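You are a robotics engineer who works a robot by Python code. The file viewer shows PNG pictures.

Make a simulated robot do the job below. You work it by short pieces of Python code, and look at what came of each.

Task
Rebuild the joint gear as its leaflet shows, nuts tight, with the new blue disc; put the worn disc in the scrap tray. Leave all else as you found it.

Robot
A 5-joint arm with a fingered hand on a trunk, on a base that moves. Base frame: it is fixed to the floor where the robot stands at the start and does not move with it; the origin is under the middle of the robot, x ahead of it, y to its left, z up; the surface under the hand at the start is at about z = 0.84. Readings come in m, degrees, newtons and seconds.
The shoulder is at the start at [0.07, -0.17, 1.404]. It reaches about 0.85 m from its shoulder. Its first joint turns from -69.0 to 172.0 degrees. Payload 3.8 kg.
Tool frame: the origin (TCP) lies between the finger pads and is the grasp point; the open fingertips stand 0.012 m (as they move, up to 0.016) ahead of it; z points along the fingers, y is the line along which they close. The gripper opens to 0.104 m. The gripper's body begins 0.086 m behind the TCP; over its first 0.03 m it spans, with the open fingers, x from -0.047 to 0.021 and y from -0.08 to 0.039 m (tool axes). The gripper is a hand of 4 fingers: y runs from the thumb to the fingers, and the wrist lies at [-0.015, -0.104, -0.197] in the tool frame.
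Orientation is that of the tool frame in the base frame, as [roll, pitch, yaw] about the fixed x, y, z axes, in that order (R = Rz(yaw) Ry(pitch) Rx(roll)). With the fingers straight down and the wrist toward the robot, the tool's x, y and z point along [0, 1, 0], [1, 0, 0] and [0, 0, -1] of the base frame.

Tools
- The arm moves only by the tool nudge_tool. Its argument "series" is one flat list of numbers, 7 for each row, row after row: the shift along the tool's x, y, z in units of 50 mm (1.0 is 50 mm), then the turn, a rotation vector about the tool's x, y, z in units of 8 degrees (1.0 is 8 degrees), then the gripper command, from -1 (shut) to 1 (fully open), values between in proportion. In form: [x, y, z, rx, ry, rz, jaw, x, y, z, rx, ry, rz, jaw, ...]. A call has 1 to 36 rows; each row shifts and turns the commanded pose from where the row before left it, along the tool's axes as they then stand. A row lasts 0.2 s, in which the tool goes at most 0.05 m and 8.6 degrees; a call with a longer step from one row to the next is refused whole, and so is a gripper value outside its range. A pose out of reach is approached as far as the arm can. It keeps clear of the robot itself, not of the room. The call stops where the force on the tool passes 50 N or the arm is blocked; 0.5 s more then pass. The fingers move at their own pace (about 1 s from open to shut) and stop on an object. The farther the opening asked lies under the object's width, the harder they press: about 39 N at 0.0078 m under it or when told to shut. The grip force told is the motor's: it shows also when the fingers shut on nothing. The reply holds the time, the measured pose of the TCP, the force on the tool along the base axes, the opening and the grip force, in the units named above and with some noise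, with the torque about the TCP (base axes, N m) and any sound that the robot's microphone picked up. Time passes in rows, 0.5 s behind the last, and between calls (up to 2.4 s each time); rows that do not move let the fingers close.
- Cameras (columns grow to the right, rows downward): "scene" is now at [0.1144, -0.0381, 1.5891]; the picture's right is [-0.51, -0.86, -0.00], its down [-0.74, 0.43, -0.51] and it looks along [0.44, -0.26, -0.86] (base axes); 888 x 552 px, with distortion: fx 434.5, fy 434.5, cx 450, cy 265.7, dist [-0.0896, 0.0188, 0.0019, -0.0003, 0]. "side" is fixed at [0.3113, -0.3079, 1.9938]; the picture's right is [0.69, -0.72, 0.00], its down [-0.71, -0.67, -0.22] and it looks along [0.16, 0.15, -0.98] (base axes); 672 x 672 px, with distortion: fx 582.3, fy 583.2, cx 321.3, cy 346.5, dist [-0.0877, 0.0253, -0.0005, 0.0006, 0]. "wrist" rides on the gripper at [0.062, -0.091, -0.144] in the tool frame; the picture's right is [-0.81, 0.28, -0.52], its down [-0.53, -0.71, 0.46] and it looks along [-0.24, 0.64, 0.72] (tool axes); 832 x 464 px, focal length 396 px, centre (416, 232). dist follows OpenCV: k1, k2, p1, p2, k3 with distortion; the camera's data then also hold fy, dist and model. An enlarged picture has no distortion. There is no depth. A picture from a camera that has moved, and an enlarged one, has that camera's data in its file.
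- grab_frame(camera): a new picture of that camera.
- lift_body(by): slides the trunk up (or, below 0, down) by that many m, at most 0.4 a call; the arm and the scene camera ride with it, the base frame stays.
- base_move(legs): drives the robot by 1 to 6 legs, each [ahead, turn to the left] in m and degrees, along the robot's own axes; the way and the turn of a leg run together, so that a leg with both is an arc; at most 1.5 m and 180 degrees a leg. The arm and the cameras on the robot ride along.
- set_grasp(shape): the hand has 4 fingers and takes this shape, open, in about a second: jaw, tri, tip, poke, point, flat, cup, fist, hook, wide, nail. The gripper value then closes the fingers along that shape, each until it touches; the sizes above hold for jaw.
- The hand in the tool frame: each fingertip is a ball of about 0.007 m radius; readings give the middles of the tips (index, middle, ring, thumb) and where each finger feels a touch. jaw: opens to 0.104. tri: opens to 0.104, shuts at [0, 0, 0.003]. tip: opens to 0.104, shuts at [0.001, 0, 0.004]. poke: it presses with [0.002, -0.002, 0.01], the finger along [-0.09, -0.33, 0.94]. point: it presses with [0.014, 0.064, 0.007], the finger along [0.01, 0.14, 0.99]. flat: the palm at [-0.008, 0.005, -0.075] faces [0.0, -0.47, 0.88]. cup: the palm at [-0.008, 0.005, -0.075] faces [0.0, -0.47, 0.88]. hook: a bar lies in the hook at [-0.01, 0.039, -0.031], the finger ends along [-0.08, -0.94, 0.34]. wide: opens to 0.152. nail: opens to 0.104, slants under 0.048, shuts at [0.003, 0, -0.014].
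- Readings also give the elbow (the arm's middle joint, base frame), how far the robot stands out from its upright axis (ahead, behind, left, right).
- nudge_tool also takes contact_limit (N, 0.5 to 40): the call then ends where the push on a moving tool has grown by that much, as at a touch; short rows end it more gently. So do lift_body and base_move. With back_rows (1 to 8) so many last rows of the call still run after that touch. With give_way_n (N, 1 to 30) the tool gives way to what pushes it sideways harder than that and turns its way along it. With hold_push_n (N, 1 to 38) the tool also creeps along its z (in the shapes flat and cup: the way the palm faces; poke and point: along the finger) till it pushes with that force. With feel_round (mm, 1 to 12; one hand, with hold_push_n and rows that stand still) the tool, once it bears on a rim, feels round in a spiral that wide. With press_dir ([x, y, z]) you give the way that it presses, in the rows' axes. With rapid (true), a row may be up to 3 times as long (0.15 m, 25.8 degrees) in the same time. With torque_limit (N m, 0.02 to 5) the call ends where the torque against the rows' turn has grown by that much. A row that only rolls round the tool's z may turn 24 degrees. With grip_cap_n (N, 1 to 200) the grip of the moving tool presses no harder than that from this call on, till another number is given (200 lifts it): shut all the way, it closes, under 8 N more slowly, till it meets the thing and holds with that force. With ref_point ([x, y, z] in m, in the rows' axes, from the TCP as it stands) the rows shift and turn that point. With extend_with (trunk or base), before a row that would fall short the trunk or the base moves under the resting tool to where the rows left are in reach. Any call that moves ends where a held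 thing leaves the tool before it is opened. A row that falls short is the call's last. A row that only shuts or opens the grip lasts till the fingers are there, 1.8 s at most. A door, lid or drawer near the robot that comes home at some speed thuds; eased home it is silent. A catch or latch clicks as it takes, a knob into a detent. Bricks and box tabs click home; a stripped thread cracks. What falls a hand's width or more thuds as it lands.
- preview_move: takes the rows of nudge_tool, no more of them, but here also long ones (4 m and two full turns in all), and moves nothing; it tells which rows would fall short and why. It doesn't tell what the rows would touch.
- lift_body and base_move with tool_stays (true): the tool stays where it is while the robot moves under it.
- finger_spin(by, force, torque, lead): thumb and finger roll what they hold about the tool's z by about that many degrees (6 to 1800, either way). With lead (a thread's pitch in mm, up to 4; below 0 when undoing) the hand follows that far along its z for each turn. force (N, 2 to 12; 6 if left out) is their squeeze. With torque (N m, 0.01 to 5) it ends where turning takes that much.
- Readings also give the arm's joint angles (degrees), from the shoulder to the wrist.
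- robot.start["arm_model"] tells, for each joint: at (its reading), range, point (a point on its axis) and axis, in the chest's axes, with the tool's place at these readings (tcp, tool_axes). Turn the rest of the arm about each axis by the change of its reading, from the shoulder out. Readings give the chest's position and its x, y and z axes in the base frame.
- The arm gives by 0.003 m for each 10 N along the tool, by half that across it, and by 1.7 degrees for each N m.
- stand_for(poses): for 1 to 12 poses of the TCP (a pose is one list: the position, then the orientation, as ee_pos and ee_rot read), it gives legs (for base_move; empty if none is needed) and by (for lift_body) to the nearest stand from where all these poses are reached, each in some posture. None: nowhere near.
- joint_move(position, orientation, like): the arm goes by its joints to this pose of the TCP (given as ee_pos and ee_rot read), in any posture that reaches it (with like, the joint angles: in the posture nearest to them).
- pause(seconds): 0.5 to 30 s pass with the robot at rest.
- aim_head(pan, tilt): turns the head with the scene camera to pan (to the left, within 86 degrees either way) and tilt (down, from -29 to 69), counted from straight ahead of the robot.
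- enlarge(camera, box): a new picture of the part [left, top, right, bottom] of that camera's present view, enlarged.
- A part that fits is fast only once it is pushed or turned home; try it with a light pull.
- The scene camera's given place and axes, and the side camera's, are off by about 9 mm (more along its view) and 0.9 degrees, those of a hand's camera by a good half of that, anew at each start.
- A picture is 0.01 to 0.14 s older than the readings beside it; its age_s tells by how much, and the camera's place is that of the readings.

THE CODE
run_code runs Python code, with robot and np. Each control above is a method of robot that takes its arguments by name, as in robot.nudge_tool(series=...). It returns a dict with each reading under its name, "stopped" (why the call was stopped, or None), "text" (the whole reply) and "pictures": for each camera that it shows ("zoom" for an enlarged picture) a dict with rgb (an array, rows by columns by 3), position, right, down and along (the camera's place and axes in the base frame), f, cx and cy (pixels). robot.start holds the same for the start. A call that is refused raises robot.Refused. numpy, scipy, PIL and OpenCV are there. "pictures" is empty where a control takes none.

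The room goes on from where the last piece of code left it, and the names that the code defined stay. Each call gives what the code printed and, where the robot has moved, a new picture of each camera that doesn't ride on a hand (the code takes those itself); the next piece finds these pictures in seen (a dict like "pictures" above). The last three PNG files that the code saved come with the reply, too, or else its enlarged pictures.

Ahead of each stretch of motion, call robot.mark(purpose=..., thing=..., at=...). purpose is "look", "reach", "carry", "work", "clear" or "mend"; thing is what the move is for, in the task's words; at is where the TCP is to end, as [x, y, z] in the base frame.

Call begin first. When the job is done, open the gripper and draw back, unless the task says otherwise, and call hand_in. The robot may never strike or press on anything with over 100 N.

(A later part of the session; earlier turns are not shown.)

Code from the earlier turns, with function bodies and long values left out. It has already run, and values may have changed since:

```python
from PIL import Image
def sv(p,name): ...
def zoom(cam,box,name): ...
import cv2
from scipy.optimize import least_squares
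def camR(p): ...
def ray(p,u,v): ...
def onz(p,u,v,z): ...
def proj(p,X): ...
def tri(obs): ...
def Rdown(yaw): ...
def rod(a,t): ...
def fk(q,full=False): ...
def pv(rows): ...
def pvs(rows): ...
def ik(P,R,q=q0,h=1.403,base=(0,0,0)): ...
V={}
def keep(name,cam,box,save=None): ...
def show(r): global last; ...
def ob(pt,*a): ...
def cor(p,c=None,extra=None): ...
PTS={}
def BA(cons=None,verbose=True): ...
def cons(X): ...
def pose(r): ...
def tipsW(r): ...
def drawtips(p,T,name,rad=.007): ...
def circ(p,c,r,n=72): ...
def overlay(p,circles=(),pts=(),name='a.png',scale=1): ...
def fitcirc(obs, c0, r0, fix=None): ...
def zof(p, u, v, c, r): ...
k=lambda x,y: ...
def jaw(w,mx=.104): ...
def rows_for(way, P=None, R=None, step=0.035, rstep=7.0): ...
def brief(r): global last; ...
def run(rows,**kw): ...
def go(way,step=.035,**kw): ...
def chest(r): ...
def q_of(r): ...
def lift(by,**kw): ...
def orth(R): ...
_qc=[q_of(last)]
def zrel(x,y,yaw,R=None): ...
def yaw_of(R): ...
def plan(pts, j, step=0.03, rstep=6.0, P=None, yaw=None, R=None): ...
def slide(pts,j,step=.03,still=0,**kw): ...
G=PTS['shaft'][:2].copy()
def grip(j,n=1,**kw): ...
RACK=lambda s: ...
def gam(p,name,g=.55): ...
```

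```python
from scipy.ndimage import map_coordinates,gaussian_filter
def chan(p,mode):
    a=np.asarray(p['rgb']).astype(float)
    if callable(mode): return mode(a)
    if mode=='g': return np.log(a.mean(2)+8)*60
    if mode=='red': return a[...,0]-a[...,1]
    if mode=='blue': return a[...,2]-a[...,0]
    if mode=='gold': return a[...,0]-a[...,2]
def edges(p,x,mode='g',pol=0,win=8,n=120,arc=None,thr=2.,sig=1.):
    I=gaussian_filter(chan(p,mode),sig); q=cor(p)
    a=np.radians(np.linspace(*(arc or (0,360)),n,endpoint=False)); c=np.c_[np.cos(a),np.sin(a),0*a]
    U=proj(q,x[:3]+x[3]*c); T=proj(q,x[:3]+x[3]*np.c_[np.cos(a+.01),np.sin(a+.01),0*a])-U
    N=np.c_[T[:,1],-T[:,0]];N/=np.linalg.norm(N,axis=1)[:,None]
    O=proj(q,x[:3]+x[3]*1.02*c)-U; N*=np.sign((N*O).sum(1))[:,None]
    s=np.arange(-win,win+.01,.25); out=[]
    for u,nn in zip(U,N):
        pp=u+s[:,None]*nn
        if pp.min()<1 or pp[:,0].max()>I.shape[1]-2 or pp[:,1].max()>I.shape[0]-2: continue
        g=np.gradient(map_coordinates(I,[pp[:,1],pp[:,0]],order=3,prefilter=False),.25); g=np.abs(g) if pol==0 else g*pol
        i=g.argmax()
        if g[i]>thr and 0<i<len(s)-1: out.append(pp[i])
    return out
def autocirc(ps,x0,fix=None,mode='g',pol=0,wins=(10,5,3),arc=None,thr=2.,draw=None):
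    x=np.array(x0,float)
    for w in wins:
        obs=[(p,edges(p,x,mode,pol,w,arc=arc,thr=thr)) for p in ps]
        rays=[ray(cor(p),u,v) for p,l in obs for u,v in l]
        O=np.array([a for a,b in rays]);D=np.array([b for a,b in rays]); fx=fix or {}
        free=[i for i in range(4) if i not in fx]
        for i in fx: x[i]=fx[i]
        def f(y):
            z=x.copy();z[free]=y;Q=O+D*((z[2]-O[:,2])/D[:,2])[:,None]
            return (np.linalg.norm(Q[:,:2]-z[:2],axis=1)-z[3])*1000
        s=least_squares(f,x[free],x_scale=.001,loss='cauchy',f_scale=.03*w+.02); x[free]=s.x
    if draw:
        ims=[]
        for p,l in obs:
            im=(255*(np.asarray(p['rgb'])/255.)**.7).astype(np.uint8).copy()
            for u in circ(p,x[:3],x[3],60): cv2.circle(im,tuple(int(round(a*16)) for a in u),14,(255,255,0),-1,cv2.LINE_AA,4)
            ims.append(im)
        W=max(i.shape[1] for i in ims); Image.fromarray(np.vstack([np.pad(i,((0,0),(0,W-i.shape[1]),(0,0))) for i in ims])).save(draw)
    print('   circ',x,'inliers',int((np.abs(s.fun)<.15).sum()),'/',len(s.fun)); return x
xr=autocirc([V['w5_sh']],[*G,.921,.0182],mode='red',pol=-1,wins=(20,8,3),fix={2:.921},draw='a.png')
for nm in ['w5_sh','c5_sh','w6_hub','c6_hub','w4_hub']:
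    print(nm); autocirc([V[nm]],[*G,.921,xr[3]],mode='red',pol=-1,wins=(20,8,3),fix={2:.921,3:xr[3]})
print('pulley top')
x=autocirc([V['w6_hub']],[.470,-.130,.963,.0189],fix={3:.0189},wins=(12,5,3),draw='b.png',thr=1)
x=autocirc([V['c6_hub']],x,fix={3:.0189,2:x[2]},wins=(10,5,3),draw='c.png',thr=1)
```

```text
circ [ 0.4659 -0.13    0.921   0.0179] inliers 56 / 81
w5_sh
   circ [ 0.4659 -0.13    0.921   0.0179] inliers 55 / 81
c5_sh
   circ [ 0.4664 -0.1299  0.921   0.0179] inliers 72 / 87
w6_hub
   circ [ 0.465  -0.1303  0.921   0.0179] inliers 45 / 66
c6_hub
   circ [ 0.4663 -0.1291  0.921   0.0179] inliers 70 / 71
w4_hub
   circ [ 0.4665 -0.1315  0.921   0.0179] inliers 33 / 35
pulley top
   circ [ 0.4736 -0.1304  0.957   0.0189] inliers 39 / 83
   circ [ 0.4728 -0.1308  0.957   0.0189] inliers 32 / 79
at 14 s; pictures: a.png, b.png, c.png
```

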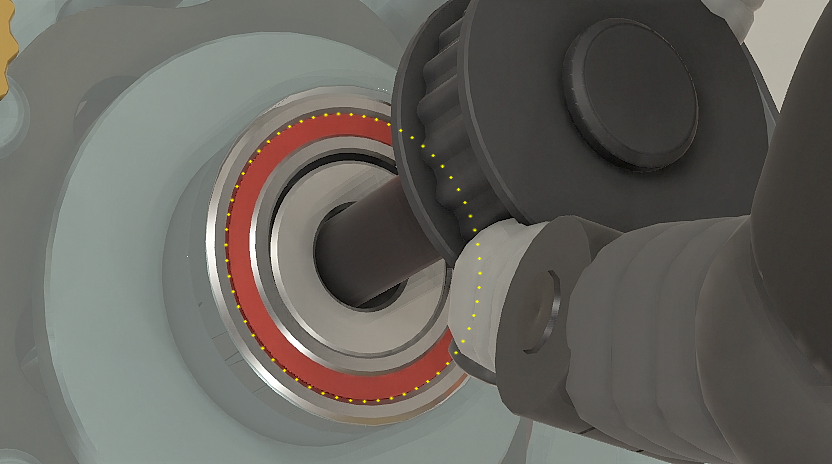

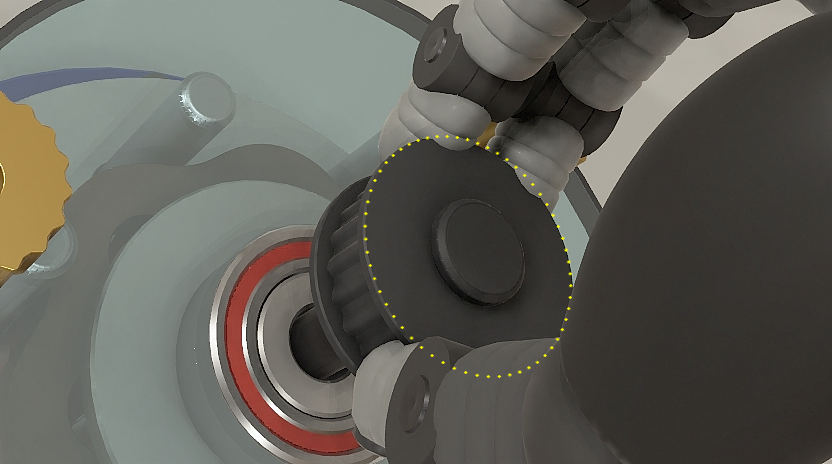

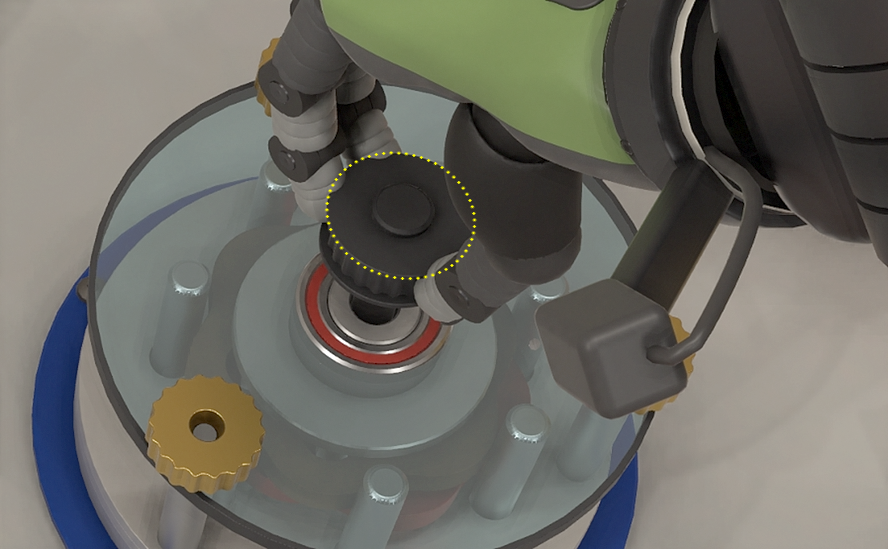

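```python
def zconc(p,u,v,c):
    o,d=ray(cor(p),u,v); t=(np.array(c[:2])-o[:2])@d[:2]/(d[:2]@d[:2]); X=o+t*d; return X
import io,contextlib
def quiet(f,*a,**k):
    with contextlib.redirect_stdout(io.StringIO()): return f(*a,**k)
ZR=.919
res={}
for nm,uv in [('w4_hub',(480,249)),('c4_hub',(406,278)),('w5_sh',(638,93)),('c5_sh',(520,91)),('w6_hub',(482,249)),('c6_hub',(404,208))]:
    c=quiet(autocirc,[V[nm]],[*G,ZR,.018],mode='red',pol=-1,wins=(20,8,3),fix={2:ZR,3:.018})
    X=zconc(V[nm],*uv,c); res[nm]=(c,uv)
    print(nm,'ring',c[:2],'nub if concentric',X,'lateral mm',((X[:2]-c[:2])*1000).round(2))
for nm,dz in [('w5_sh',.0396),('c5_sh',.0396),('w6_hub',.0238),('c6_hub',.0238)]:
    c,uv=res[nm]
    for z4 in [.942,.943]: print(nm,z4,((onz(cor(V[nm]),*uv,z4+dz)[:2]-c[:2])*1000).round(2))
```

```text
w4_hub ring [ 0.4678 -0.1316] nub if concentric [ 0.4677 -0.1316  0.9436] lateral mm [-0.01 -0.07]
c4_hub ring [ 0.4683 -0.1303] nub if concentric [ 0.4685 -0.1299  0.9437] lateral mm [0.18 0.42]
w5_sh ring [ 0.467  -0.1301] nub if concentric [ 0.467  -0.1301  0.9828] lateral mm [0.   0.02]
c5_sh ring [ 0.4675 -0.1303] nub if concentric [ 0.4677 -0.1299  0.9823] lateral mm [0.18 0.41]
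w6_hub ring [ 0.4662 -0.1303] nub if concentric [ 0.4662 -0.1299  0.9678] lateral mm [0.05 0.38]
c6_hub ring [ 0.4674 -0.1296] nub if concentric [ 0.4676 -0.129   0.969 ] lateral mm [0.24 0.57]
w5_sh 0.942 [ 1.03 -0.12]
w5_sh 0.943 [ 0.19 -0.01]
c5_sh 0.942 [0.61 0.23]
c5_sh 0.943 [0.02 0.48]
w6_hub 0.942 [1.8  0.14]
w6_hub 0.943 [0.95 0.26]
c6_hub 0.942 [ 2.12 -0.24]
c6_hub 0.943 [1.53 0.02]
at 14 s; pictures: none, as the robot has not moved
```

```python
slide([(.4680,-.1309,120)],-1,step=.001,still=2,grip_cap_n=7)
lift(.9315-last['ee_pos'][2],contact_limit=5)
keep('w7_hub','wrist',[330,235,530,385]);keep('c7_hub','scene',[505,235,595,320]);gam(V['w7_hub'],'a.png',.7);gam(V['c7_hub'],'b.png',.7)
```

```text
clock: 15.8 | ee_pos: [0.4686, -0.1317, 0.955] | ee_rot: [179.6, 0.0, 120.0] | wrist_force: [1.5, 0.3, -0.9] | mean force: [1.31, 0.7, -0.77] | moment: [0.06, -0.09, 0.01] | finger_gap: 0.0276 | grasp_force: 4.4 | fingertips: [[0.009, 0.0191, 0.004], [-0.0082, 0.0201, 0.0033], [-0.0244, -0.0046, -0.0647], [0.0003, -0.023, 0.0038]] | touch: [[0.0071, 0.0143, 0.0029], [-0.0062, 0.0168, 0.005], -, [0.0004, -0.0182, -0.0013]] | joint angles: [-52.4, 88.7, 0.0, 126.9, 0.0, -36.9, 88.6] | joints allow a turn about the tool's z of: [0.0, 0.0] | chest position: [-0.0005, -0.0015, 1.3716]
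   aim [ 0.468  -0.1309  0.9561] miss mm [ 0.6 -0.8 -1.1]
clock: 17.9 | ee_pos: [0.4677, -0.1312, 0.932] | ee_rot: [179.4, -0.2, 120.0] | wrist_force: [1.2, 1.4, -0.6] | moment: [0.03, -0.08, -0.02] | finger_gap: 0.027 | grasp_force: 7.0 | fingertips: [[0.009, 0.0191, 0.004], [-0.008, 0.021, 0.0039], [-0.025, -0.004, -0.0653], [0.0003, -0.023, 0.0038]] | touch: [[0.0073, 0.0151, 0.004], [-0.0052, 0.0155, 0.0041], -, [0.001, -0.0177, -0.0006]] | joint angles: [-52.4, 88.4, 0.0, 126.8, 0.0, -36.7, 88.4] | chest position: [0.0014, -0.0005, 1.3499]
at 18 s; pictures: scene, side, a.png, b.png
```

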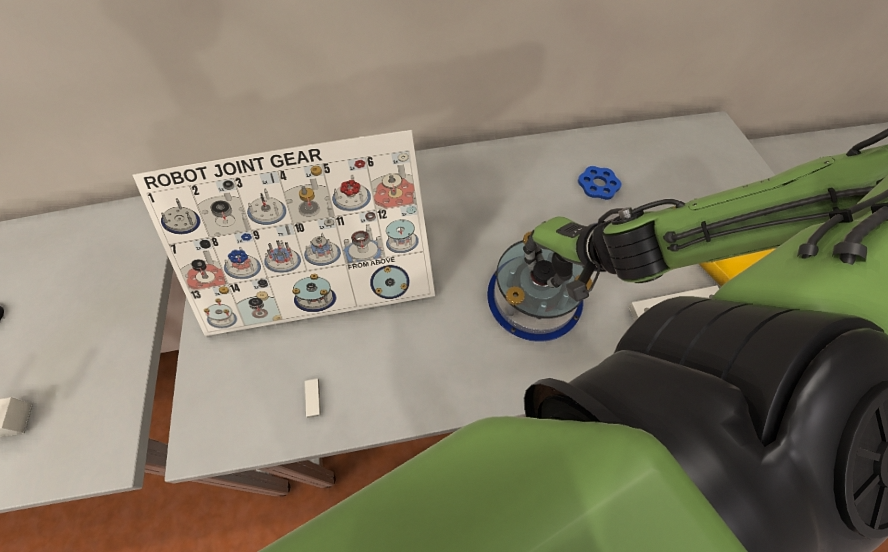

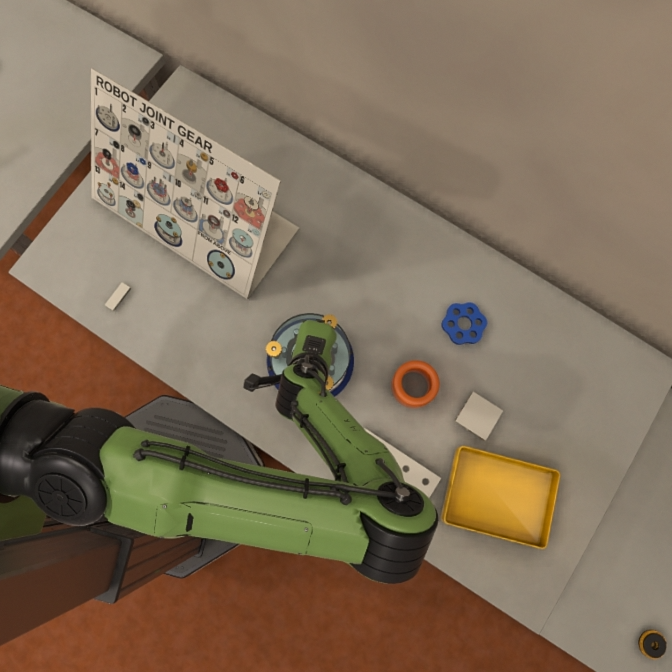

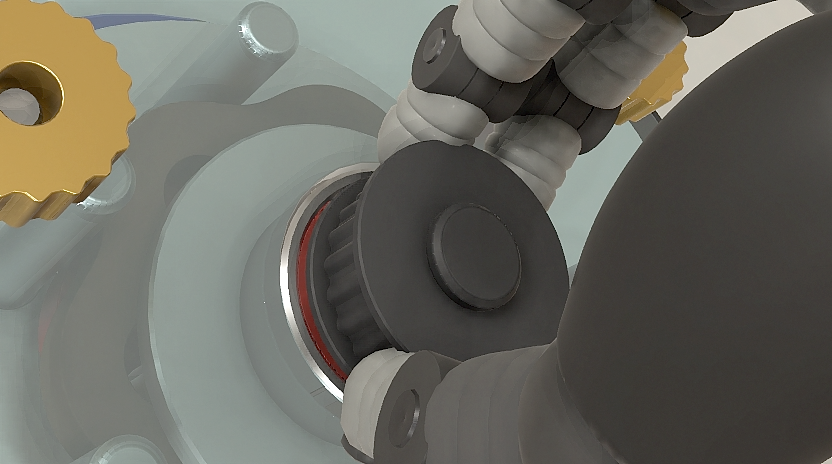

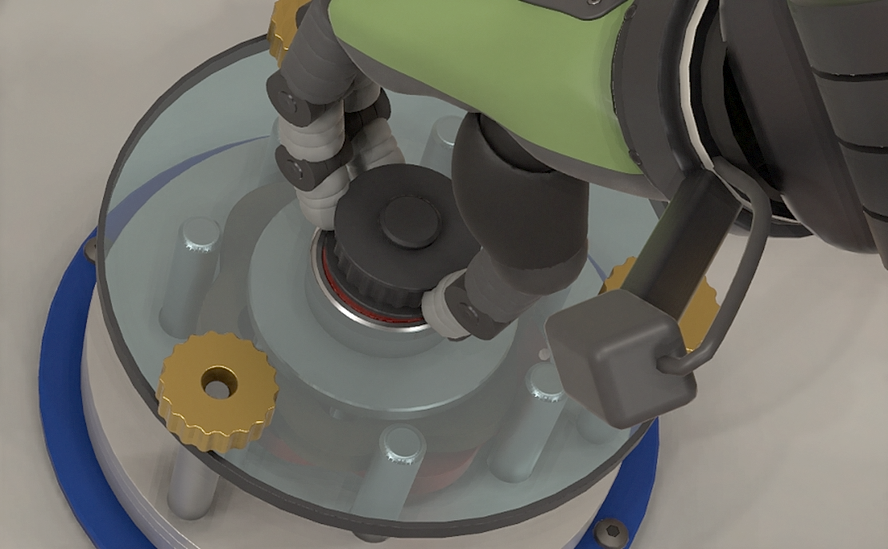

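```python
def plan(pts,j,step=.03,rstep=6.,level=True):
    P,R=pose(last); yaw=yaw_of(R)
    _qc[0]=q_of(last); z0=P[2]-zrel(P[0],P[1],yaw,R if level else None); way=[]; a=np.array([P[0],P[1],yaw])
    if not level: R=Rdown(yaw)
    for i,b in enumerate(pts):
        b=np.array(b,float); ji=j[i] if isinstance(j,(list,tuple)) else j
        qs=_qc[0]; za=zrel(*a); dz=abs(zrel(*b)-za); _qc[0]=qs
        n=max(1,int(np.ceil(np.hypot(np.linalg.norm(b[:2]-a[:2]),dz)/step)),int(np.ceil(abs(b[2]-a[2])/rstep)))
        for k in range(1,n+1):
            c=a+(b-a)*k/n; way.append(([c[0],c[1],z0+zrel(*c)],Rdown(c[2]),ji,.049))
        a=b
    return rows_for(way,P,R,rstep=8.4),way
grip(jaw(.046),2)
def nubz(tag):
    keep(tag+'_hub','wrist',[330,235,530,385]); return V[tag+'_hub']
gam(nubz('w8'),'a.png',.7); keep('c8_hub','scene',[505,235,595,320]);gam(V['c8_hub'],'b.png',.7)
```

```text
clock: 19.3 | ee_pos: [0.4672, -0.1316, 0.9319] | ee_rot: [179.7, 0.0, 120.1] | wrist_force: [-0.5, 0.3, 0.3] | mean force: [0.41, 0.31, -0.21] | moment: [0.0, 0.02, 0.0] | finger_gap: 0.0457 | grasp_force: 0.2 | fingertips: [[0.009, 0.0296, 0.004], [-0.0081, 0.0299, 0.0043], [-0.0248, -0.0065, -0.0565], [0.0001, -0.031, 0.0032]] | joint angles: [-52.6, 88.8, 0.0, 126.8, 0.0, -36.7, 88.7] | joints allow a turn about the tool's z of: [0.0, 0.0] | chest position: [0.0012, -0.0008, 1.3499]
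at 19 s; pictures: scene, side, a.png, b.png
```

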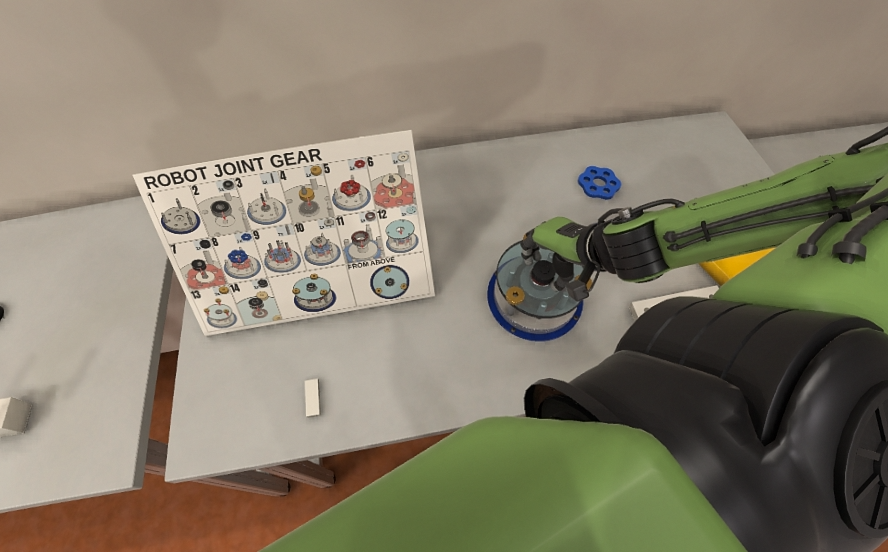

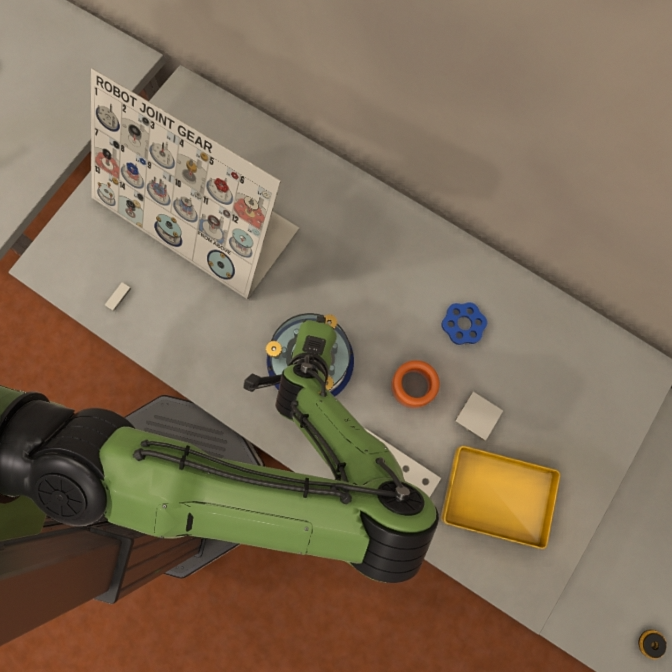

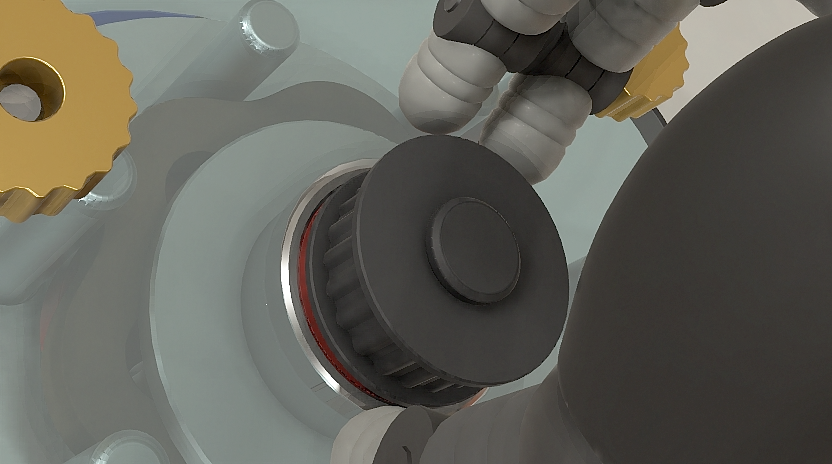

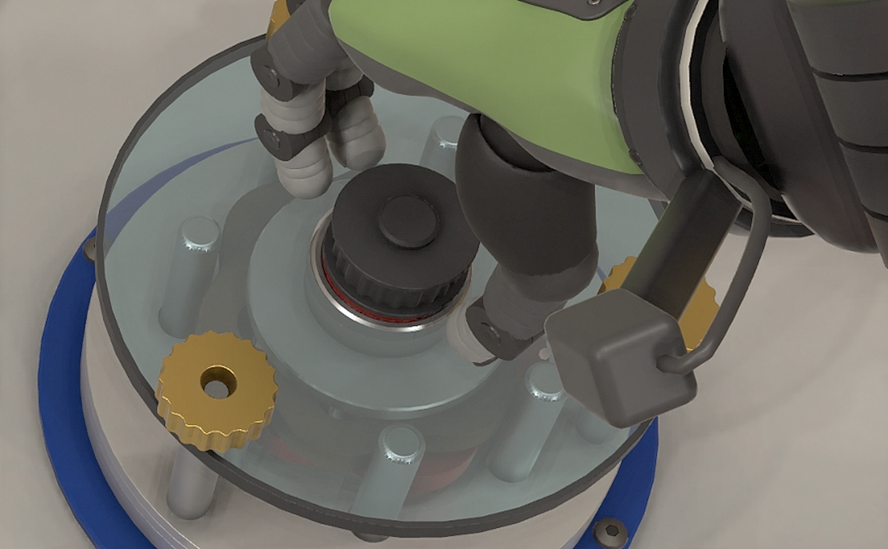

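```python
def pulley_state(nm,draw=None):
    p=V[nm]
    c=quiet(autocirc,[p],[*G,ZR,.018],mode='red',pol=-1,wins=(14,6,3),fix={2:ZR,3:.018})
    b=quiet(autocirc,[p],[c[0],c[1],ZR,.0212],pol=-1,wins=(6,3),fix={2:ZR,3:.0212},arc=(100,270))
    best=[]
    t=autocirc([p],[c[0],c[1],.9385,.0189],pol=1,wins=(14,6,3),fix={2:.9385,3:.0189},arc=(-80,120),thr=2,draw=draw)
    u=proj(cor(p),t[:3])[0]; X=zconc(p,*u,c); X2=zconc(p,*u,b)
    print(nm,'ring',c[:2],b[:2],'flange top z',X[2].round(4),X2[2].round(4),'lat',((X-c[:3])[:2]*1000).round(2))
for nm in ['w1_gear','w2_gear','w3_gear','w3_hub','w8_hub','c1_hub','c2_tips','c8_hub']:
    try: pulley_state(nm,draw={'w3_gear':'a.png','w8_hub':'b.png'}.get(nm))
    except Exception as e: print(nm,e)
```

```text
circ [ 0.4669 -0.1313  0.9385  0.0189] inliers 81 / 85
w1_gear ring [ 0.4678 -0.1281] [ 0.4678 -0.1318] flange top z 0.9398 0.9364 lat [-1.4  -2.94]
   circ [ 0.4673 -0.1299  0.9385  0.0189] inliers 111 / 113
w2_gear ring [ 0.4674 -0.13  ] [ 0.4679 -0.1301] flange top z 0.9384 0.9375 lat [0.01 0.08]
   circ [ 0.4659 -0.1295  0.9385  0.0189] inliers 110 / 115
w3_gear ring [ 0.4667 -0.1296] [ 0.4672 -0.1298] flange top z 0.9374 0.9368 lat [-0.01 -0.04]
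   circ [ 0.466  -0.1297  0.9385  0.0189] inliers 101 / 102
w3_hub ring [ 0.467  -0.1296] [ 0.4671 -0.13  ] flange top z 0.9371 0.937 lat [-0.02 -0.18]
   circ [ 0.4663 -0.1299  0.9385  0.0189] inliers 89 / 111
w8_hub ring [ 0.4671 -0.1296] [ 0.4676 -0.1297] flange top z 0.9376 0.9371 lat [-0.05 -0.38]
   circ [ 0.4673 -0.1301  0.9385  0.0189] inliers 78 / 82
c1_hub ring [ 0.4677 -0.1303] [ 0.4681 -0.1305] flange top z 0.9377 0.9369 lat [0.02 0.05]
   circ [ 0.4675 -0.1298  0.9385  0.0189] inliers 96 / 100
c2_tips ring [ 0.4679 -0.13  ] [ 0.4684 -0.1302] flange top z 0.9378 0.9369 lat [0.02 0.04]
   circ [ 0.4672 -0.1308  0.9385  0.0189] inliers 78 / 81
c8_hub ring [ 0.4678 -0.1304] [ 0.4682 -0.1307] flange top z 0.9379 0.937 lat [-0.23 -0.53]
at 19 s; pictures: a.png, b.png
```

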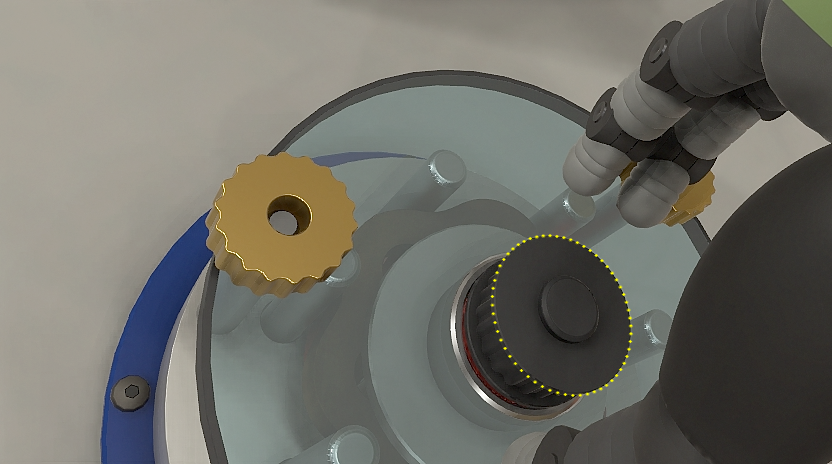

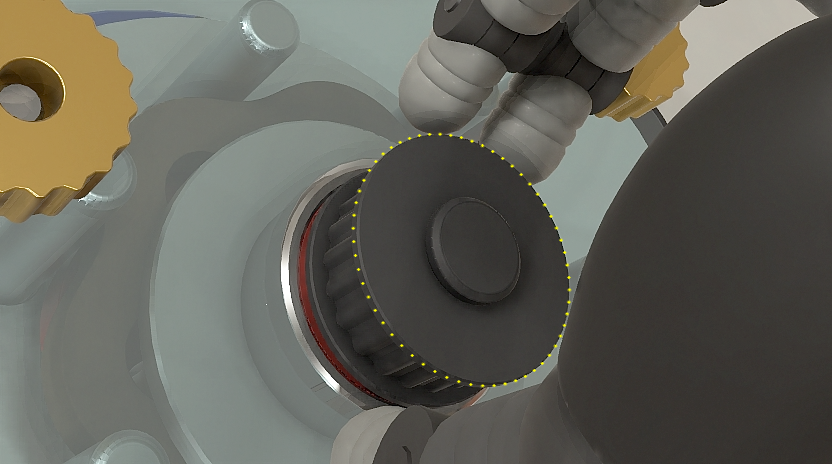

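```python
robot.mark(purpose='reach',thing='pulley',at=[0.4675,-0.1302,0.933])
slide([(.4675,-.1303,120)],jaw(.046))
grip(-1,4,grip_cap_n=2.5)
rP=last
robot.mark(purpose='carry',thing='pulley',at=[0.66,-0.10,0.853])
lift(.02)
keep('w9_hub','wrist',[330,265,530,415]);keep('c9_hub','scene',[515,250,570,305]);gam(V['w9_hub'],'a.png',.55);gam(V['c9_hub'],'b.png',.55)
```

```text
clock: 19.8 | ee_pos: [0.4672, -0.1298, 0.9355] | ee_rot: [179.7, 0.1, 120.1] | wrist_force: [0.5, -0.2, 0.3] | moment: [0.0, -0.01, 0.01] | finger_gap: 0.046 | grasp_force: 0.0 | fingertips: [[0.009, 0.0296, 0.004], [-0.0081, 0.0299, 0.0043], [-0.0248, -0.0065, -0.0565], [0.0001, -0.031, 0.0032]] | joint angles: [-52.6, 89.4, 0.0, 127.2, 0.0, -37.1, 89.3] | joints allow a turn about the tool's z of: [0.0, 0.0] | chest position: [0.0012, -0.0006, 1.3499]
   aim [ 0.4675 -0.1303  0.9337] miss mm [-0.3  0.5  1.8]
clock: 21.6 | ee_pos: [0.4676, -0.1301, 0.9353] | ee_rot: [179.7, 0.1, 120.1] | wrist_force: [0.0, 0.7, 0.7] | mean force: [0.17, 0.31, -0.18] | moment: [-0.03, -0.01, -0.01] | finger_gap: 0.0276 | grasp_force: 2.6 | fingertips: [[0.0092, 0.0181, 0.004], [-0.0083, 0.0212, 0.0044], [-0.0243, -0.0071, -0.059], [0.0007, -0.0248, 0.0037]] | touch: [[0.0076, 0.0139, 0.0018], [-0.0061, 0.0178, -0.0002], -, [0.0003, -0.0205, -0.0001]] | joint angles: [-52.6, 89.3, 0.0, 127.1, 0.0, -37.0, 89.3] | joints allow a turn about the tool's z of: [0.0, 0.0] | chest position: [0.0013, -0.0006, 1.3499]
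clock: 22.6 | ee_pos: [0.4693, -0.1303, 0.9554] | ee_rot: [179.8, 0.0, 120.0] | wrist_force: [-0.5, -0.7, -1.4] | moment: [0.02, 0.0, -0.04] | finger_gap: 0.0272 | grasp_force: 2.6 | fingertips: [[0.0092, 0.0181, 0.004], [-0.0083, 0.0212, 0.0044], [-0.0249, -0.0066, -0.0596], [0.0007, -0.0248, 0.0037]] | touch: [[0.0071, 0.014, 0.0026], [-0.0067, 0.0168, -0.0009], -, [-0.0001, -0.0209, 0.0005]] | joint angles: [-52.8, 90.1, 0.0, 127.1, 0.0, -37.2, 90.1] | chest position: [0.0011, -0.0019, 1.368]
at 23 s; pictures: scene, side, a.png, b.png
```

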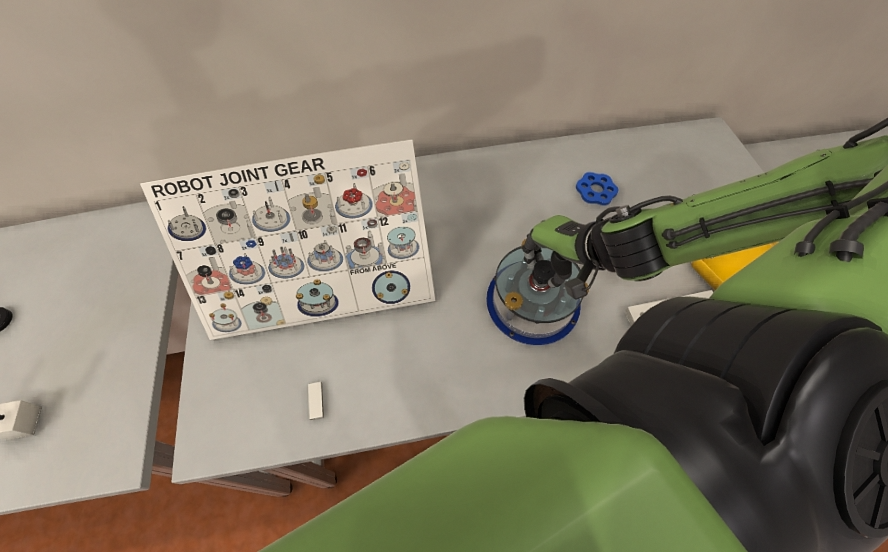

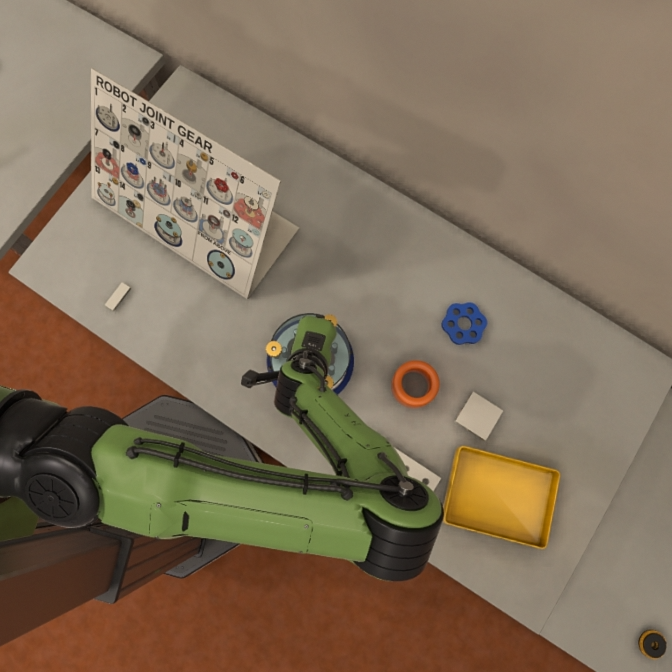

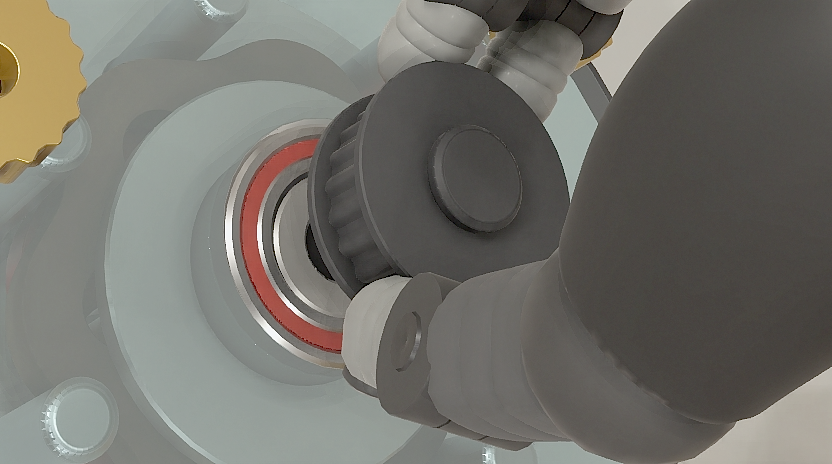

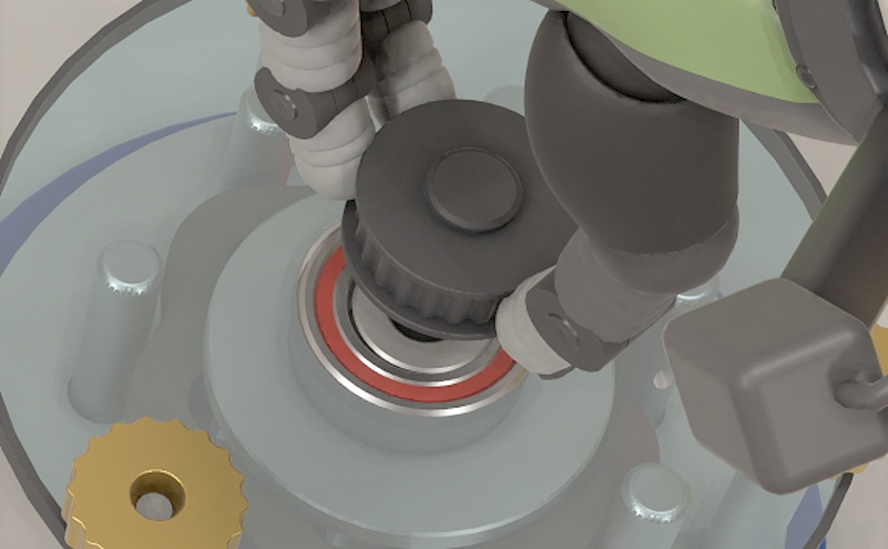

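```python
keep('w9_sh','wrist',[385,320,435,375]);gam(V['w9_sh'],'a.png',.35)
keep('c9_sh','scene',[528,275,550,292]);gam(V['c9_sh'],'b.png',.35)
gam(V['w6_hub'],'c.png',.35)
```

```text
at 23 s; pictures: a.png, b.png, c.png
```

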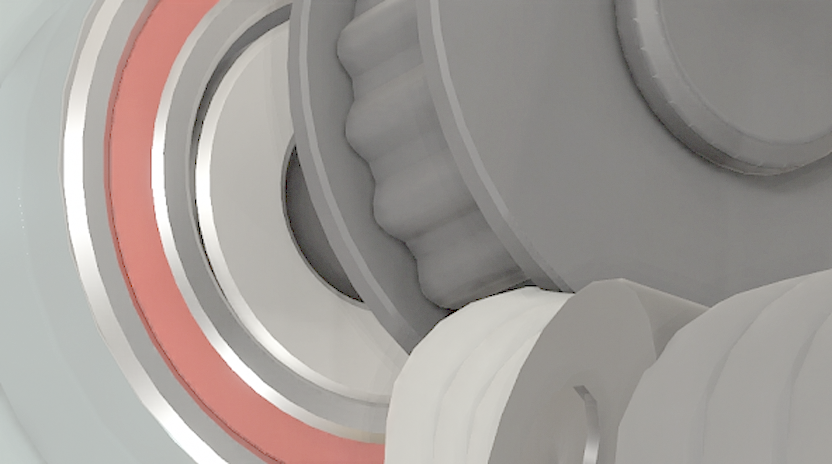

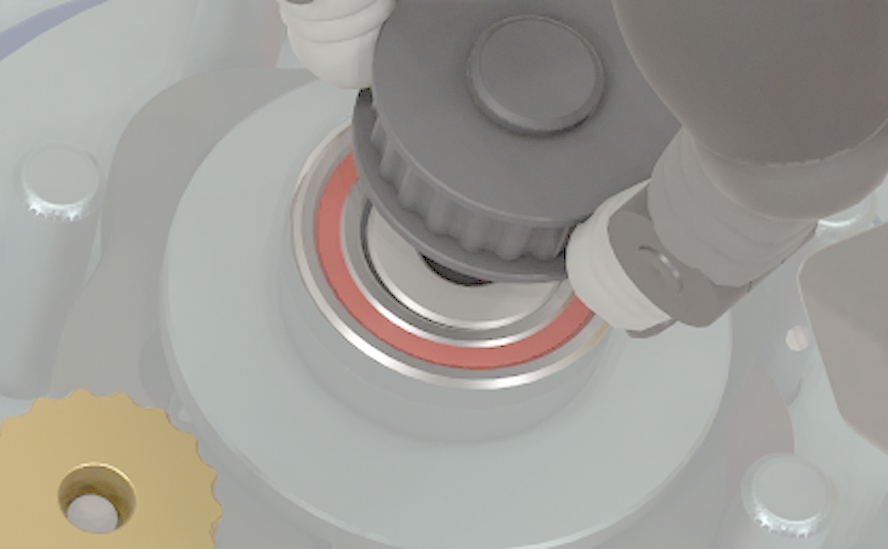

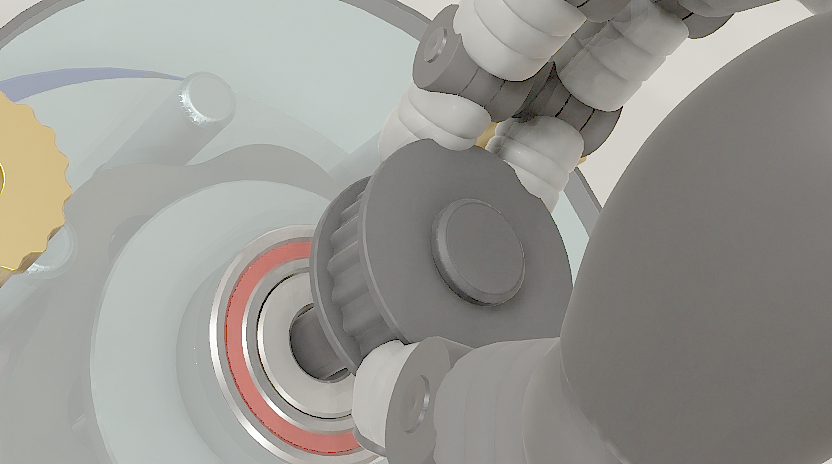

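```python
lift(.006)
keep('w10_sh','wrist',[385,325,435,380]);gam(V['w10_sh'],'a.png',.35)
keep('c10_sh','scene',[528,277,550,294]);gam(V['c10_sh'],'b.png',.35)
```

```text
clock: 23.3 | ee_pos: [0.4684, -0.1307, 0.9604] | ee_rot: [179.8, 0.0, 120.0] | wrist_force: [-0.4, 0.1, -1.7] | moment: [0.0, 0.02, 0.0] | finger_gap: 0.0272 | grasp_force: 2.2 | fingertips: [[0.0092, 0.0181, 0.004], [-0.0083, 0.0212, 0.0044], [-0.0249, -0.0066, -0.0596], [0.0007, -0.0248, 0.0037]] | touch: [[0.0074, 0.0143, 0.0019], [-0.0066, 0.0164, -0.0002], -, [-0.0004, -0.0203, 0.0005]] | joint angles: [-52.8, 89.8, 0.0, 127.1, 0.0, -37.1, 89.7] | chest position: [0.0, 0.0007, 1.3755]
at 23 s; pictures: scene, side, a.png, b.png
```

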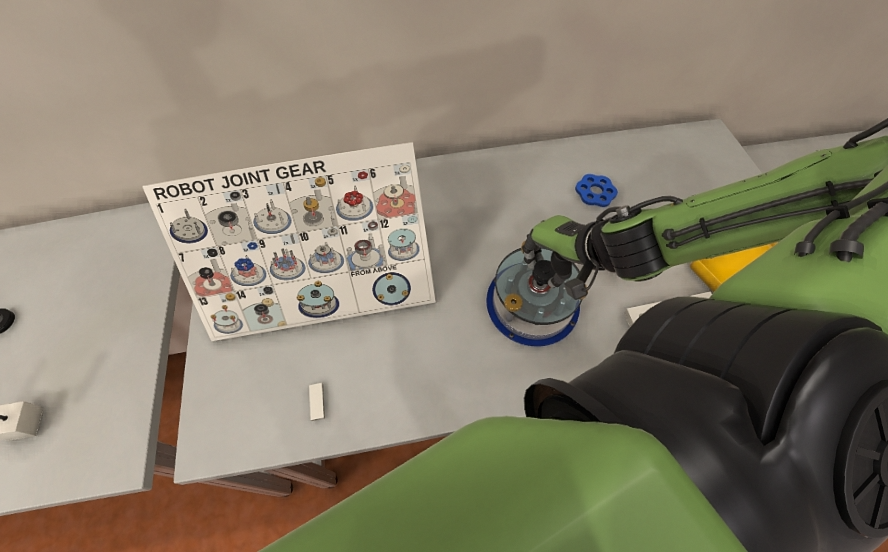

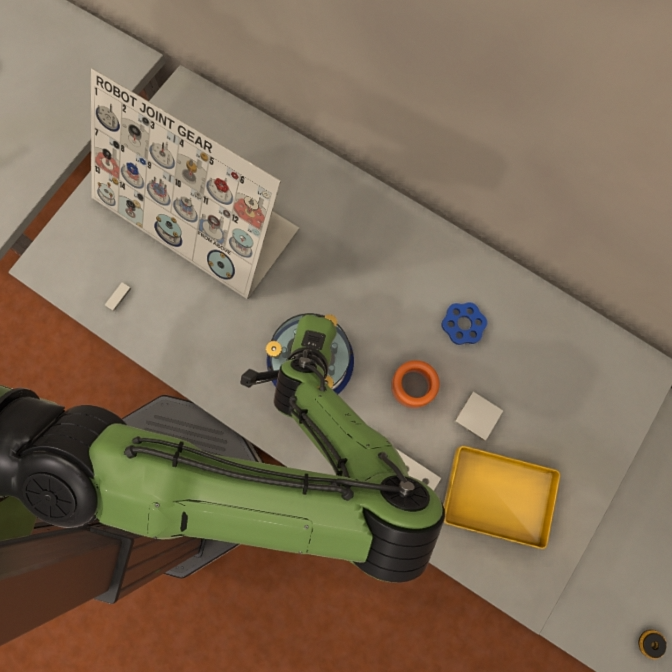

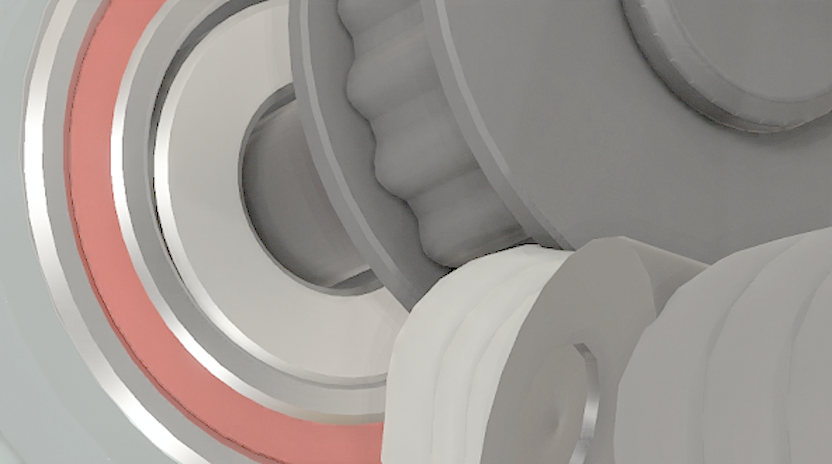

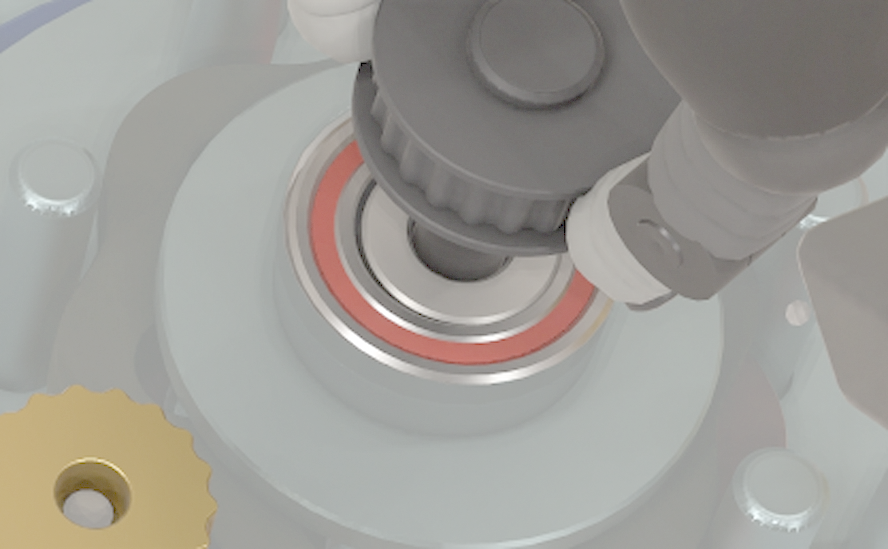

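```python
robot.mark(purpose='mend',thing='shaft that rose with the pulley',at=[0.4676,-0.1301,0.932])
lift(-.022,contact_limit=4)
grip(-1,1,grip_cap_n=16)
lift(-.012,contact_limit=16)
brief(robot.pause(seconds=.5))
keep('w11_hub','wrist',[330,235,530,385]);keep('c11_hub','scene',[505,235,595,320]);gam(V['w11_hub'],'a.png',.7);gam(V['c11_hub'],'b.png',.7)
```

```text
clock: 25.3 | ee_pos: [0.468, -0.1313, 0.9376] | ee_rot: [179.8, 0.0, 120.0] | wrist_force: [-0.1, 0.2, -1.6] | moment: [0.0, -0.03, -0.01] | finger_gap: 0.0272 | grasp_force: 2.8 | fingertips: [[0.0092, 0.0181, 0.004], [-0.0083, 0.0212, 0.0044], [-0.0249, -0.0066, -0.0596], [0.0007, -0.0248, 0.0037]] | touch: [[0.0073, 0.0139, 0.002], [-0.007, 0.0171, 0.0004], -, [0.0, -0.0202, -0.0003]] | joint angles: [-52.8, 89.9, 0.0, 127.1, 0.0, -37.1, 90.0] | chest position: [-0.0005, 0.0005, 1.3548]
clock: 26.0 | ee_pos: [0.4682, -0.1313, 0.9374] | ee_rot: [179.7, 0.0, 120.0] | wrist_force: [0.0, -0.2, -1.8] | mean force: [0.09, 0.54, -1.05] | moment: [0.03, -0.15, -0.02] | finger_gap: 0.0268 | grasp_force: 15.8 | fingertips: [[0.0092, 0.0181, 0.004], [-0.01, 0.0202, 0.0025], [-0.0253, -0.0043, -0.0616], [0.0006, -0.0221, 0.003]] | touch: [[0.0075, 0.0142, 0.0027], [-0.0071, 0.0168, 0.0047], -, [0.0001, -0.0175, -0.0013]] | joint angles: [-52.7, 89.7, 0.0, 127.1, 0.0, -37.1, 89.6] | joints allow a turn about the tool's z of: [0.0, 0.0] | chest position: [0.0, 0.0006, 1.3549]
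clock: 27.6 | ee_pos: [0.4699, -0.1277, 0.9319] | ee_rot: [179.3, 0.1, 119.8] | wrist_force: [-0.5, 0.1, 3.5] | moment: [0.02, -0.02, -0.01] | finger_gap: 0.0264 | grasp_force: 16.5 | fingertips: [[0.0093, 0.0173, 0.0041], [-0.01, 0.0202, 0.0025], [-0.0244, -0.0049, -0.0652], [-0.001, -0.0219, 0.0027]] | touch: [[0.0073, 0.0127, 0.0031], [-0.008, 0.0158, 0.0053], -, [-0.0011, -0.0169, 0.0013]] | joint angles: [-52.3, 90.1, 0.0, 127.8, 0.0, -37.9, 90.2] | chest position: [0.0003, -0.0001, 1.3416] | stopped: the force on the tool changed by as much as was asked; the commanded pose is now the measured one
clock: 28.1 | ee_pos: [0.47, -0.1276, 0.9319] | ee_rot: [179.3, 0.1, 119.9] | wrist_force: [-1.2, -1.0, 4.7] | mean force: [-0.89, -0.19, 3.98] | moment: [-0.01, -0.05, -0.02] | finger_gap: 0.0264 | grasp_force: 16.4 | fingertips: [[0.0093, 0.0173, 0.0041], [-0.01, 0.0202, 0.0025], [-0.0244, -0.0049, -0.0652], [-0.001, -0.0219, 0.0027]] | touch: [[0.0072, 0.013, 0.003], [-0.0073, 0.0154, 0.0048], -, [-0.001, -0.0172, 0.0012]] | joint angles: [-52.3, 90.1, 0.0, 127.7, 0.0, -37.9, 90.2] | chest position: [0.0004, 0.0001, 1.3417]
at 28 s; pictures: scene, side, a.png, b.png
```

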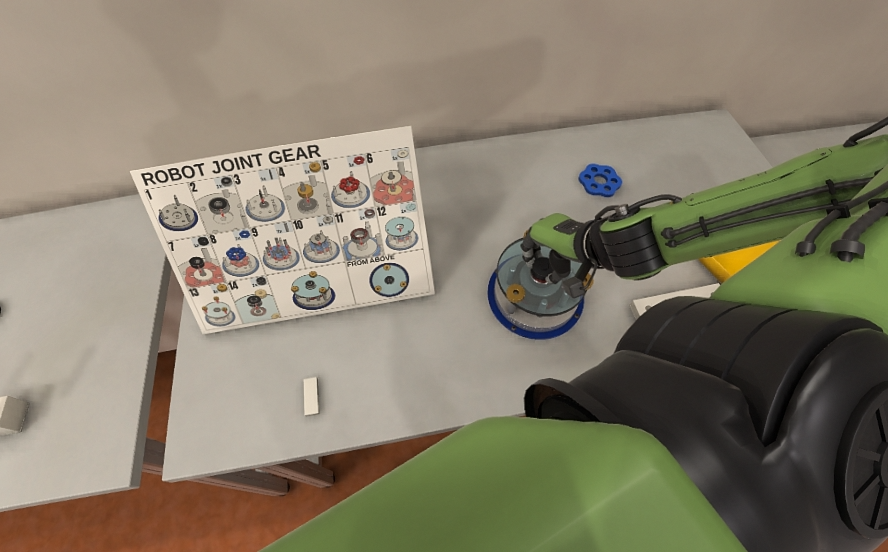

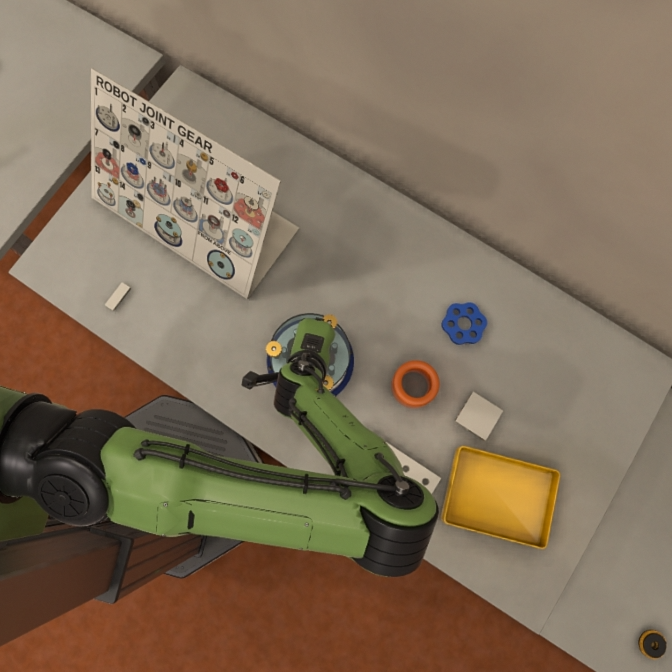

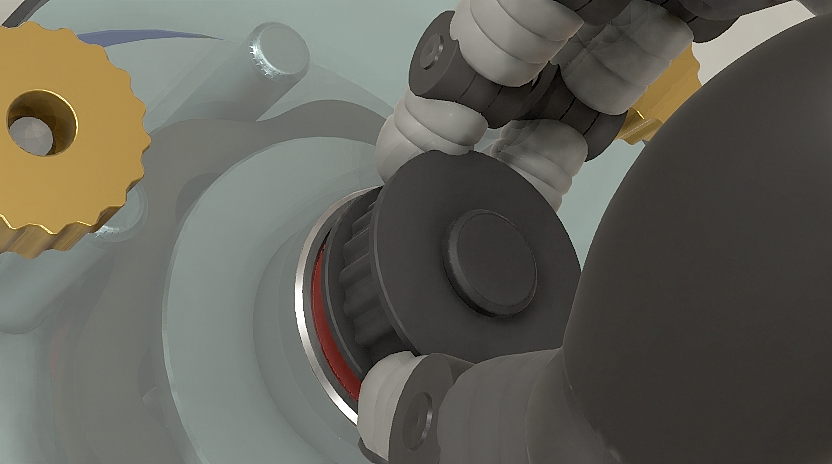

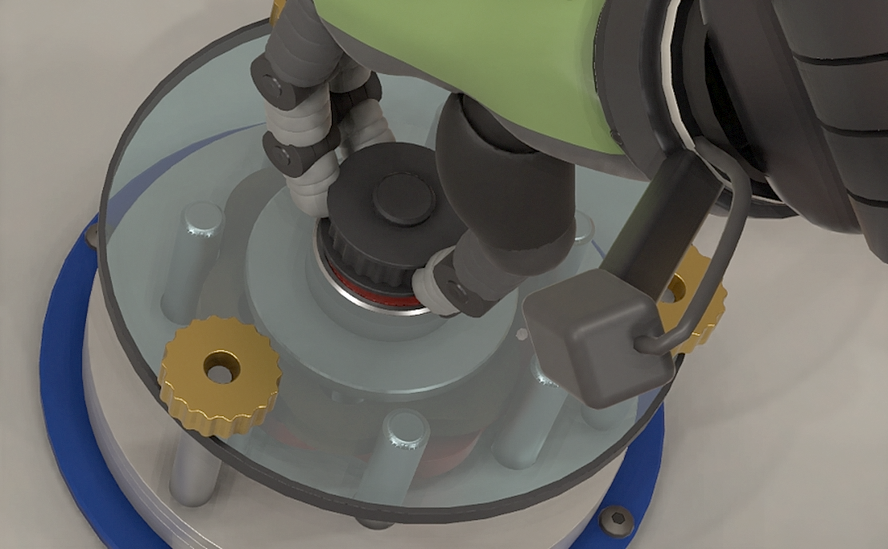

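```python
def nutfit(p,c,draw=None): return quiet(autocirc,[p],[c[0],c[1],c[2],.0047],wins=(14,6,3),fix={2:c[2],3:.0047},draw=draw)
for nm,uv in [('c8_hub',(409,220)),('c11_hub',(405,198)),('w8_hub',(478,248)),('w11_hub',(494,260))]:
    p=V[nm]
    b=quiet(autocirc,[p],[.468,-.130,ZR,.0212],pol=-1,wins=(12,6,3),fix={2:ZR,3:.0212},arc=(120,240))
    n=nutfit(p,PTS['nutB'])
    f=quiet(autocirc,[p],[.468,-.130,.9025,.0355],pol=-1,wins=(12,6,3),fix={2:.9025,3:.0355},arc=(90,250),thr=.5)
    print(nm,'nutB',n[:2],'bearing-nutB',((b-n)[:2]*1000).round(2),'flange-nutB',((f-n)[:2]*1000).round(2),'nub-nutB',((onz(cor(p),*uv,.9395)-n[:3])[:2]*1000).round(2))
keep('c11_z','scene',[522,250,556,285]);gam(V['c11_z'],'a.png',.5)
keep('w11_z','wrist',[380,270,480,360]);gam(V['w11_z'],'b.png',.5)
```

```text
c8_hub nutB [ 0.4249 -0.0789] bearing-nutB [ 43.29 -51.67] flange-nutB [ 43.   -51.92] nub-nutB [ 43.32 -52.61]
c11_hub nutB [ 0.4249 -0.0789] bearing-nutB [ 43.83 -51.04] flange-nutB [ 44.14 -50.71] nub-nutB [ 45.23 -50.61]
w8_hub nutB [ 0.4244 -0.0781] bearing-nutB [ 43.21 -51.62] flange-nutB [ 43.01 -51.4 ] nub-nutB [ 43.69 -52.3 ]
w11_hub nutB [ 0.4251 -0.079 ] bearing-nutB [ 43.86 -50.93] flange-nutB [ 44.25 -50.11] nub-nutB [ 45.83 -50.14]
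at 28 s; pictures: a.png, b.png
```

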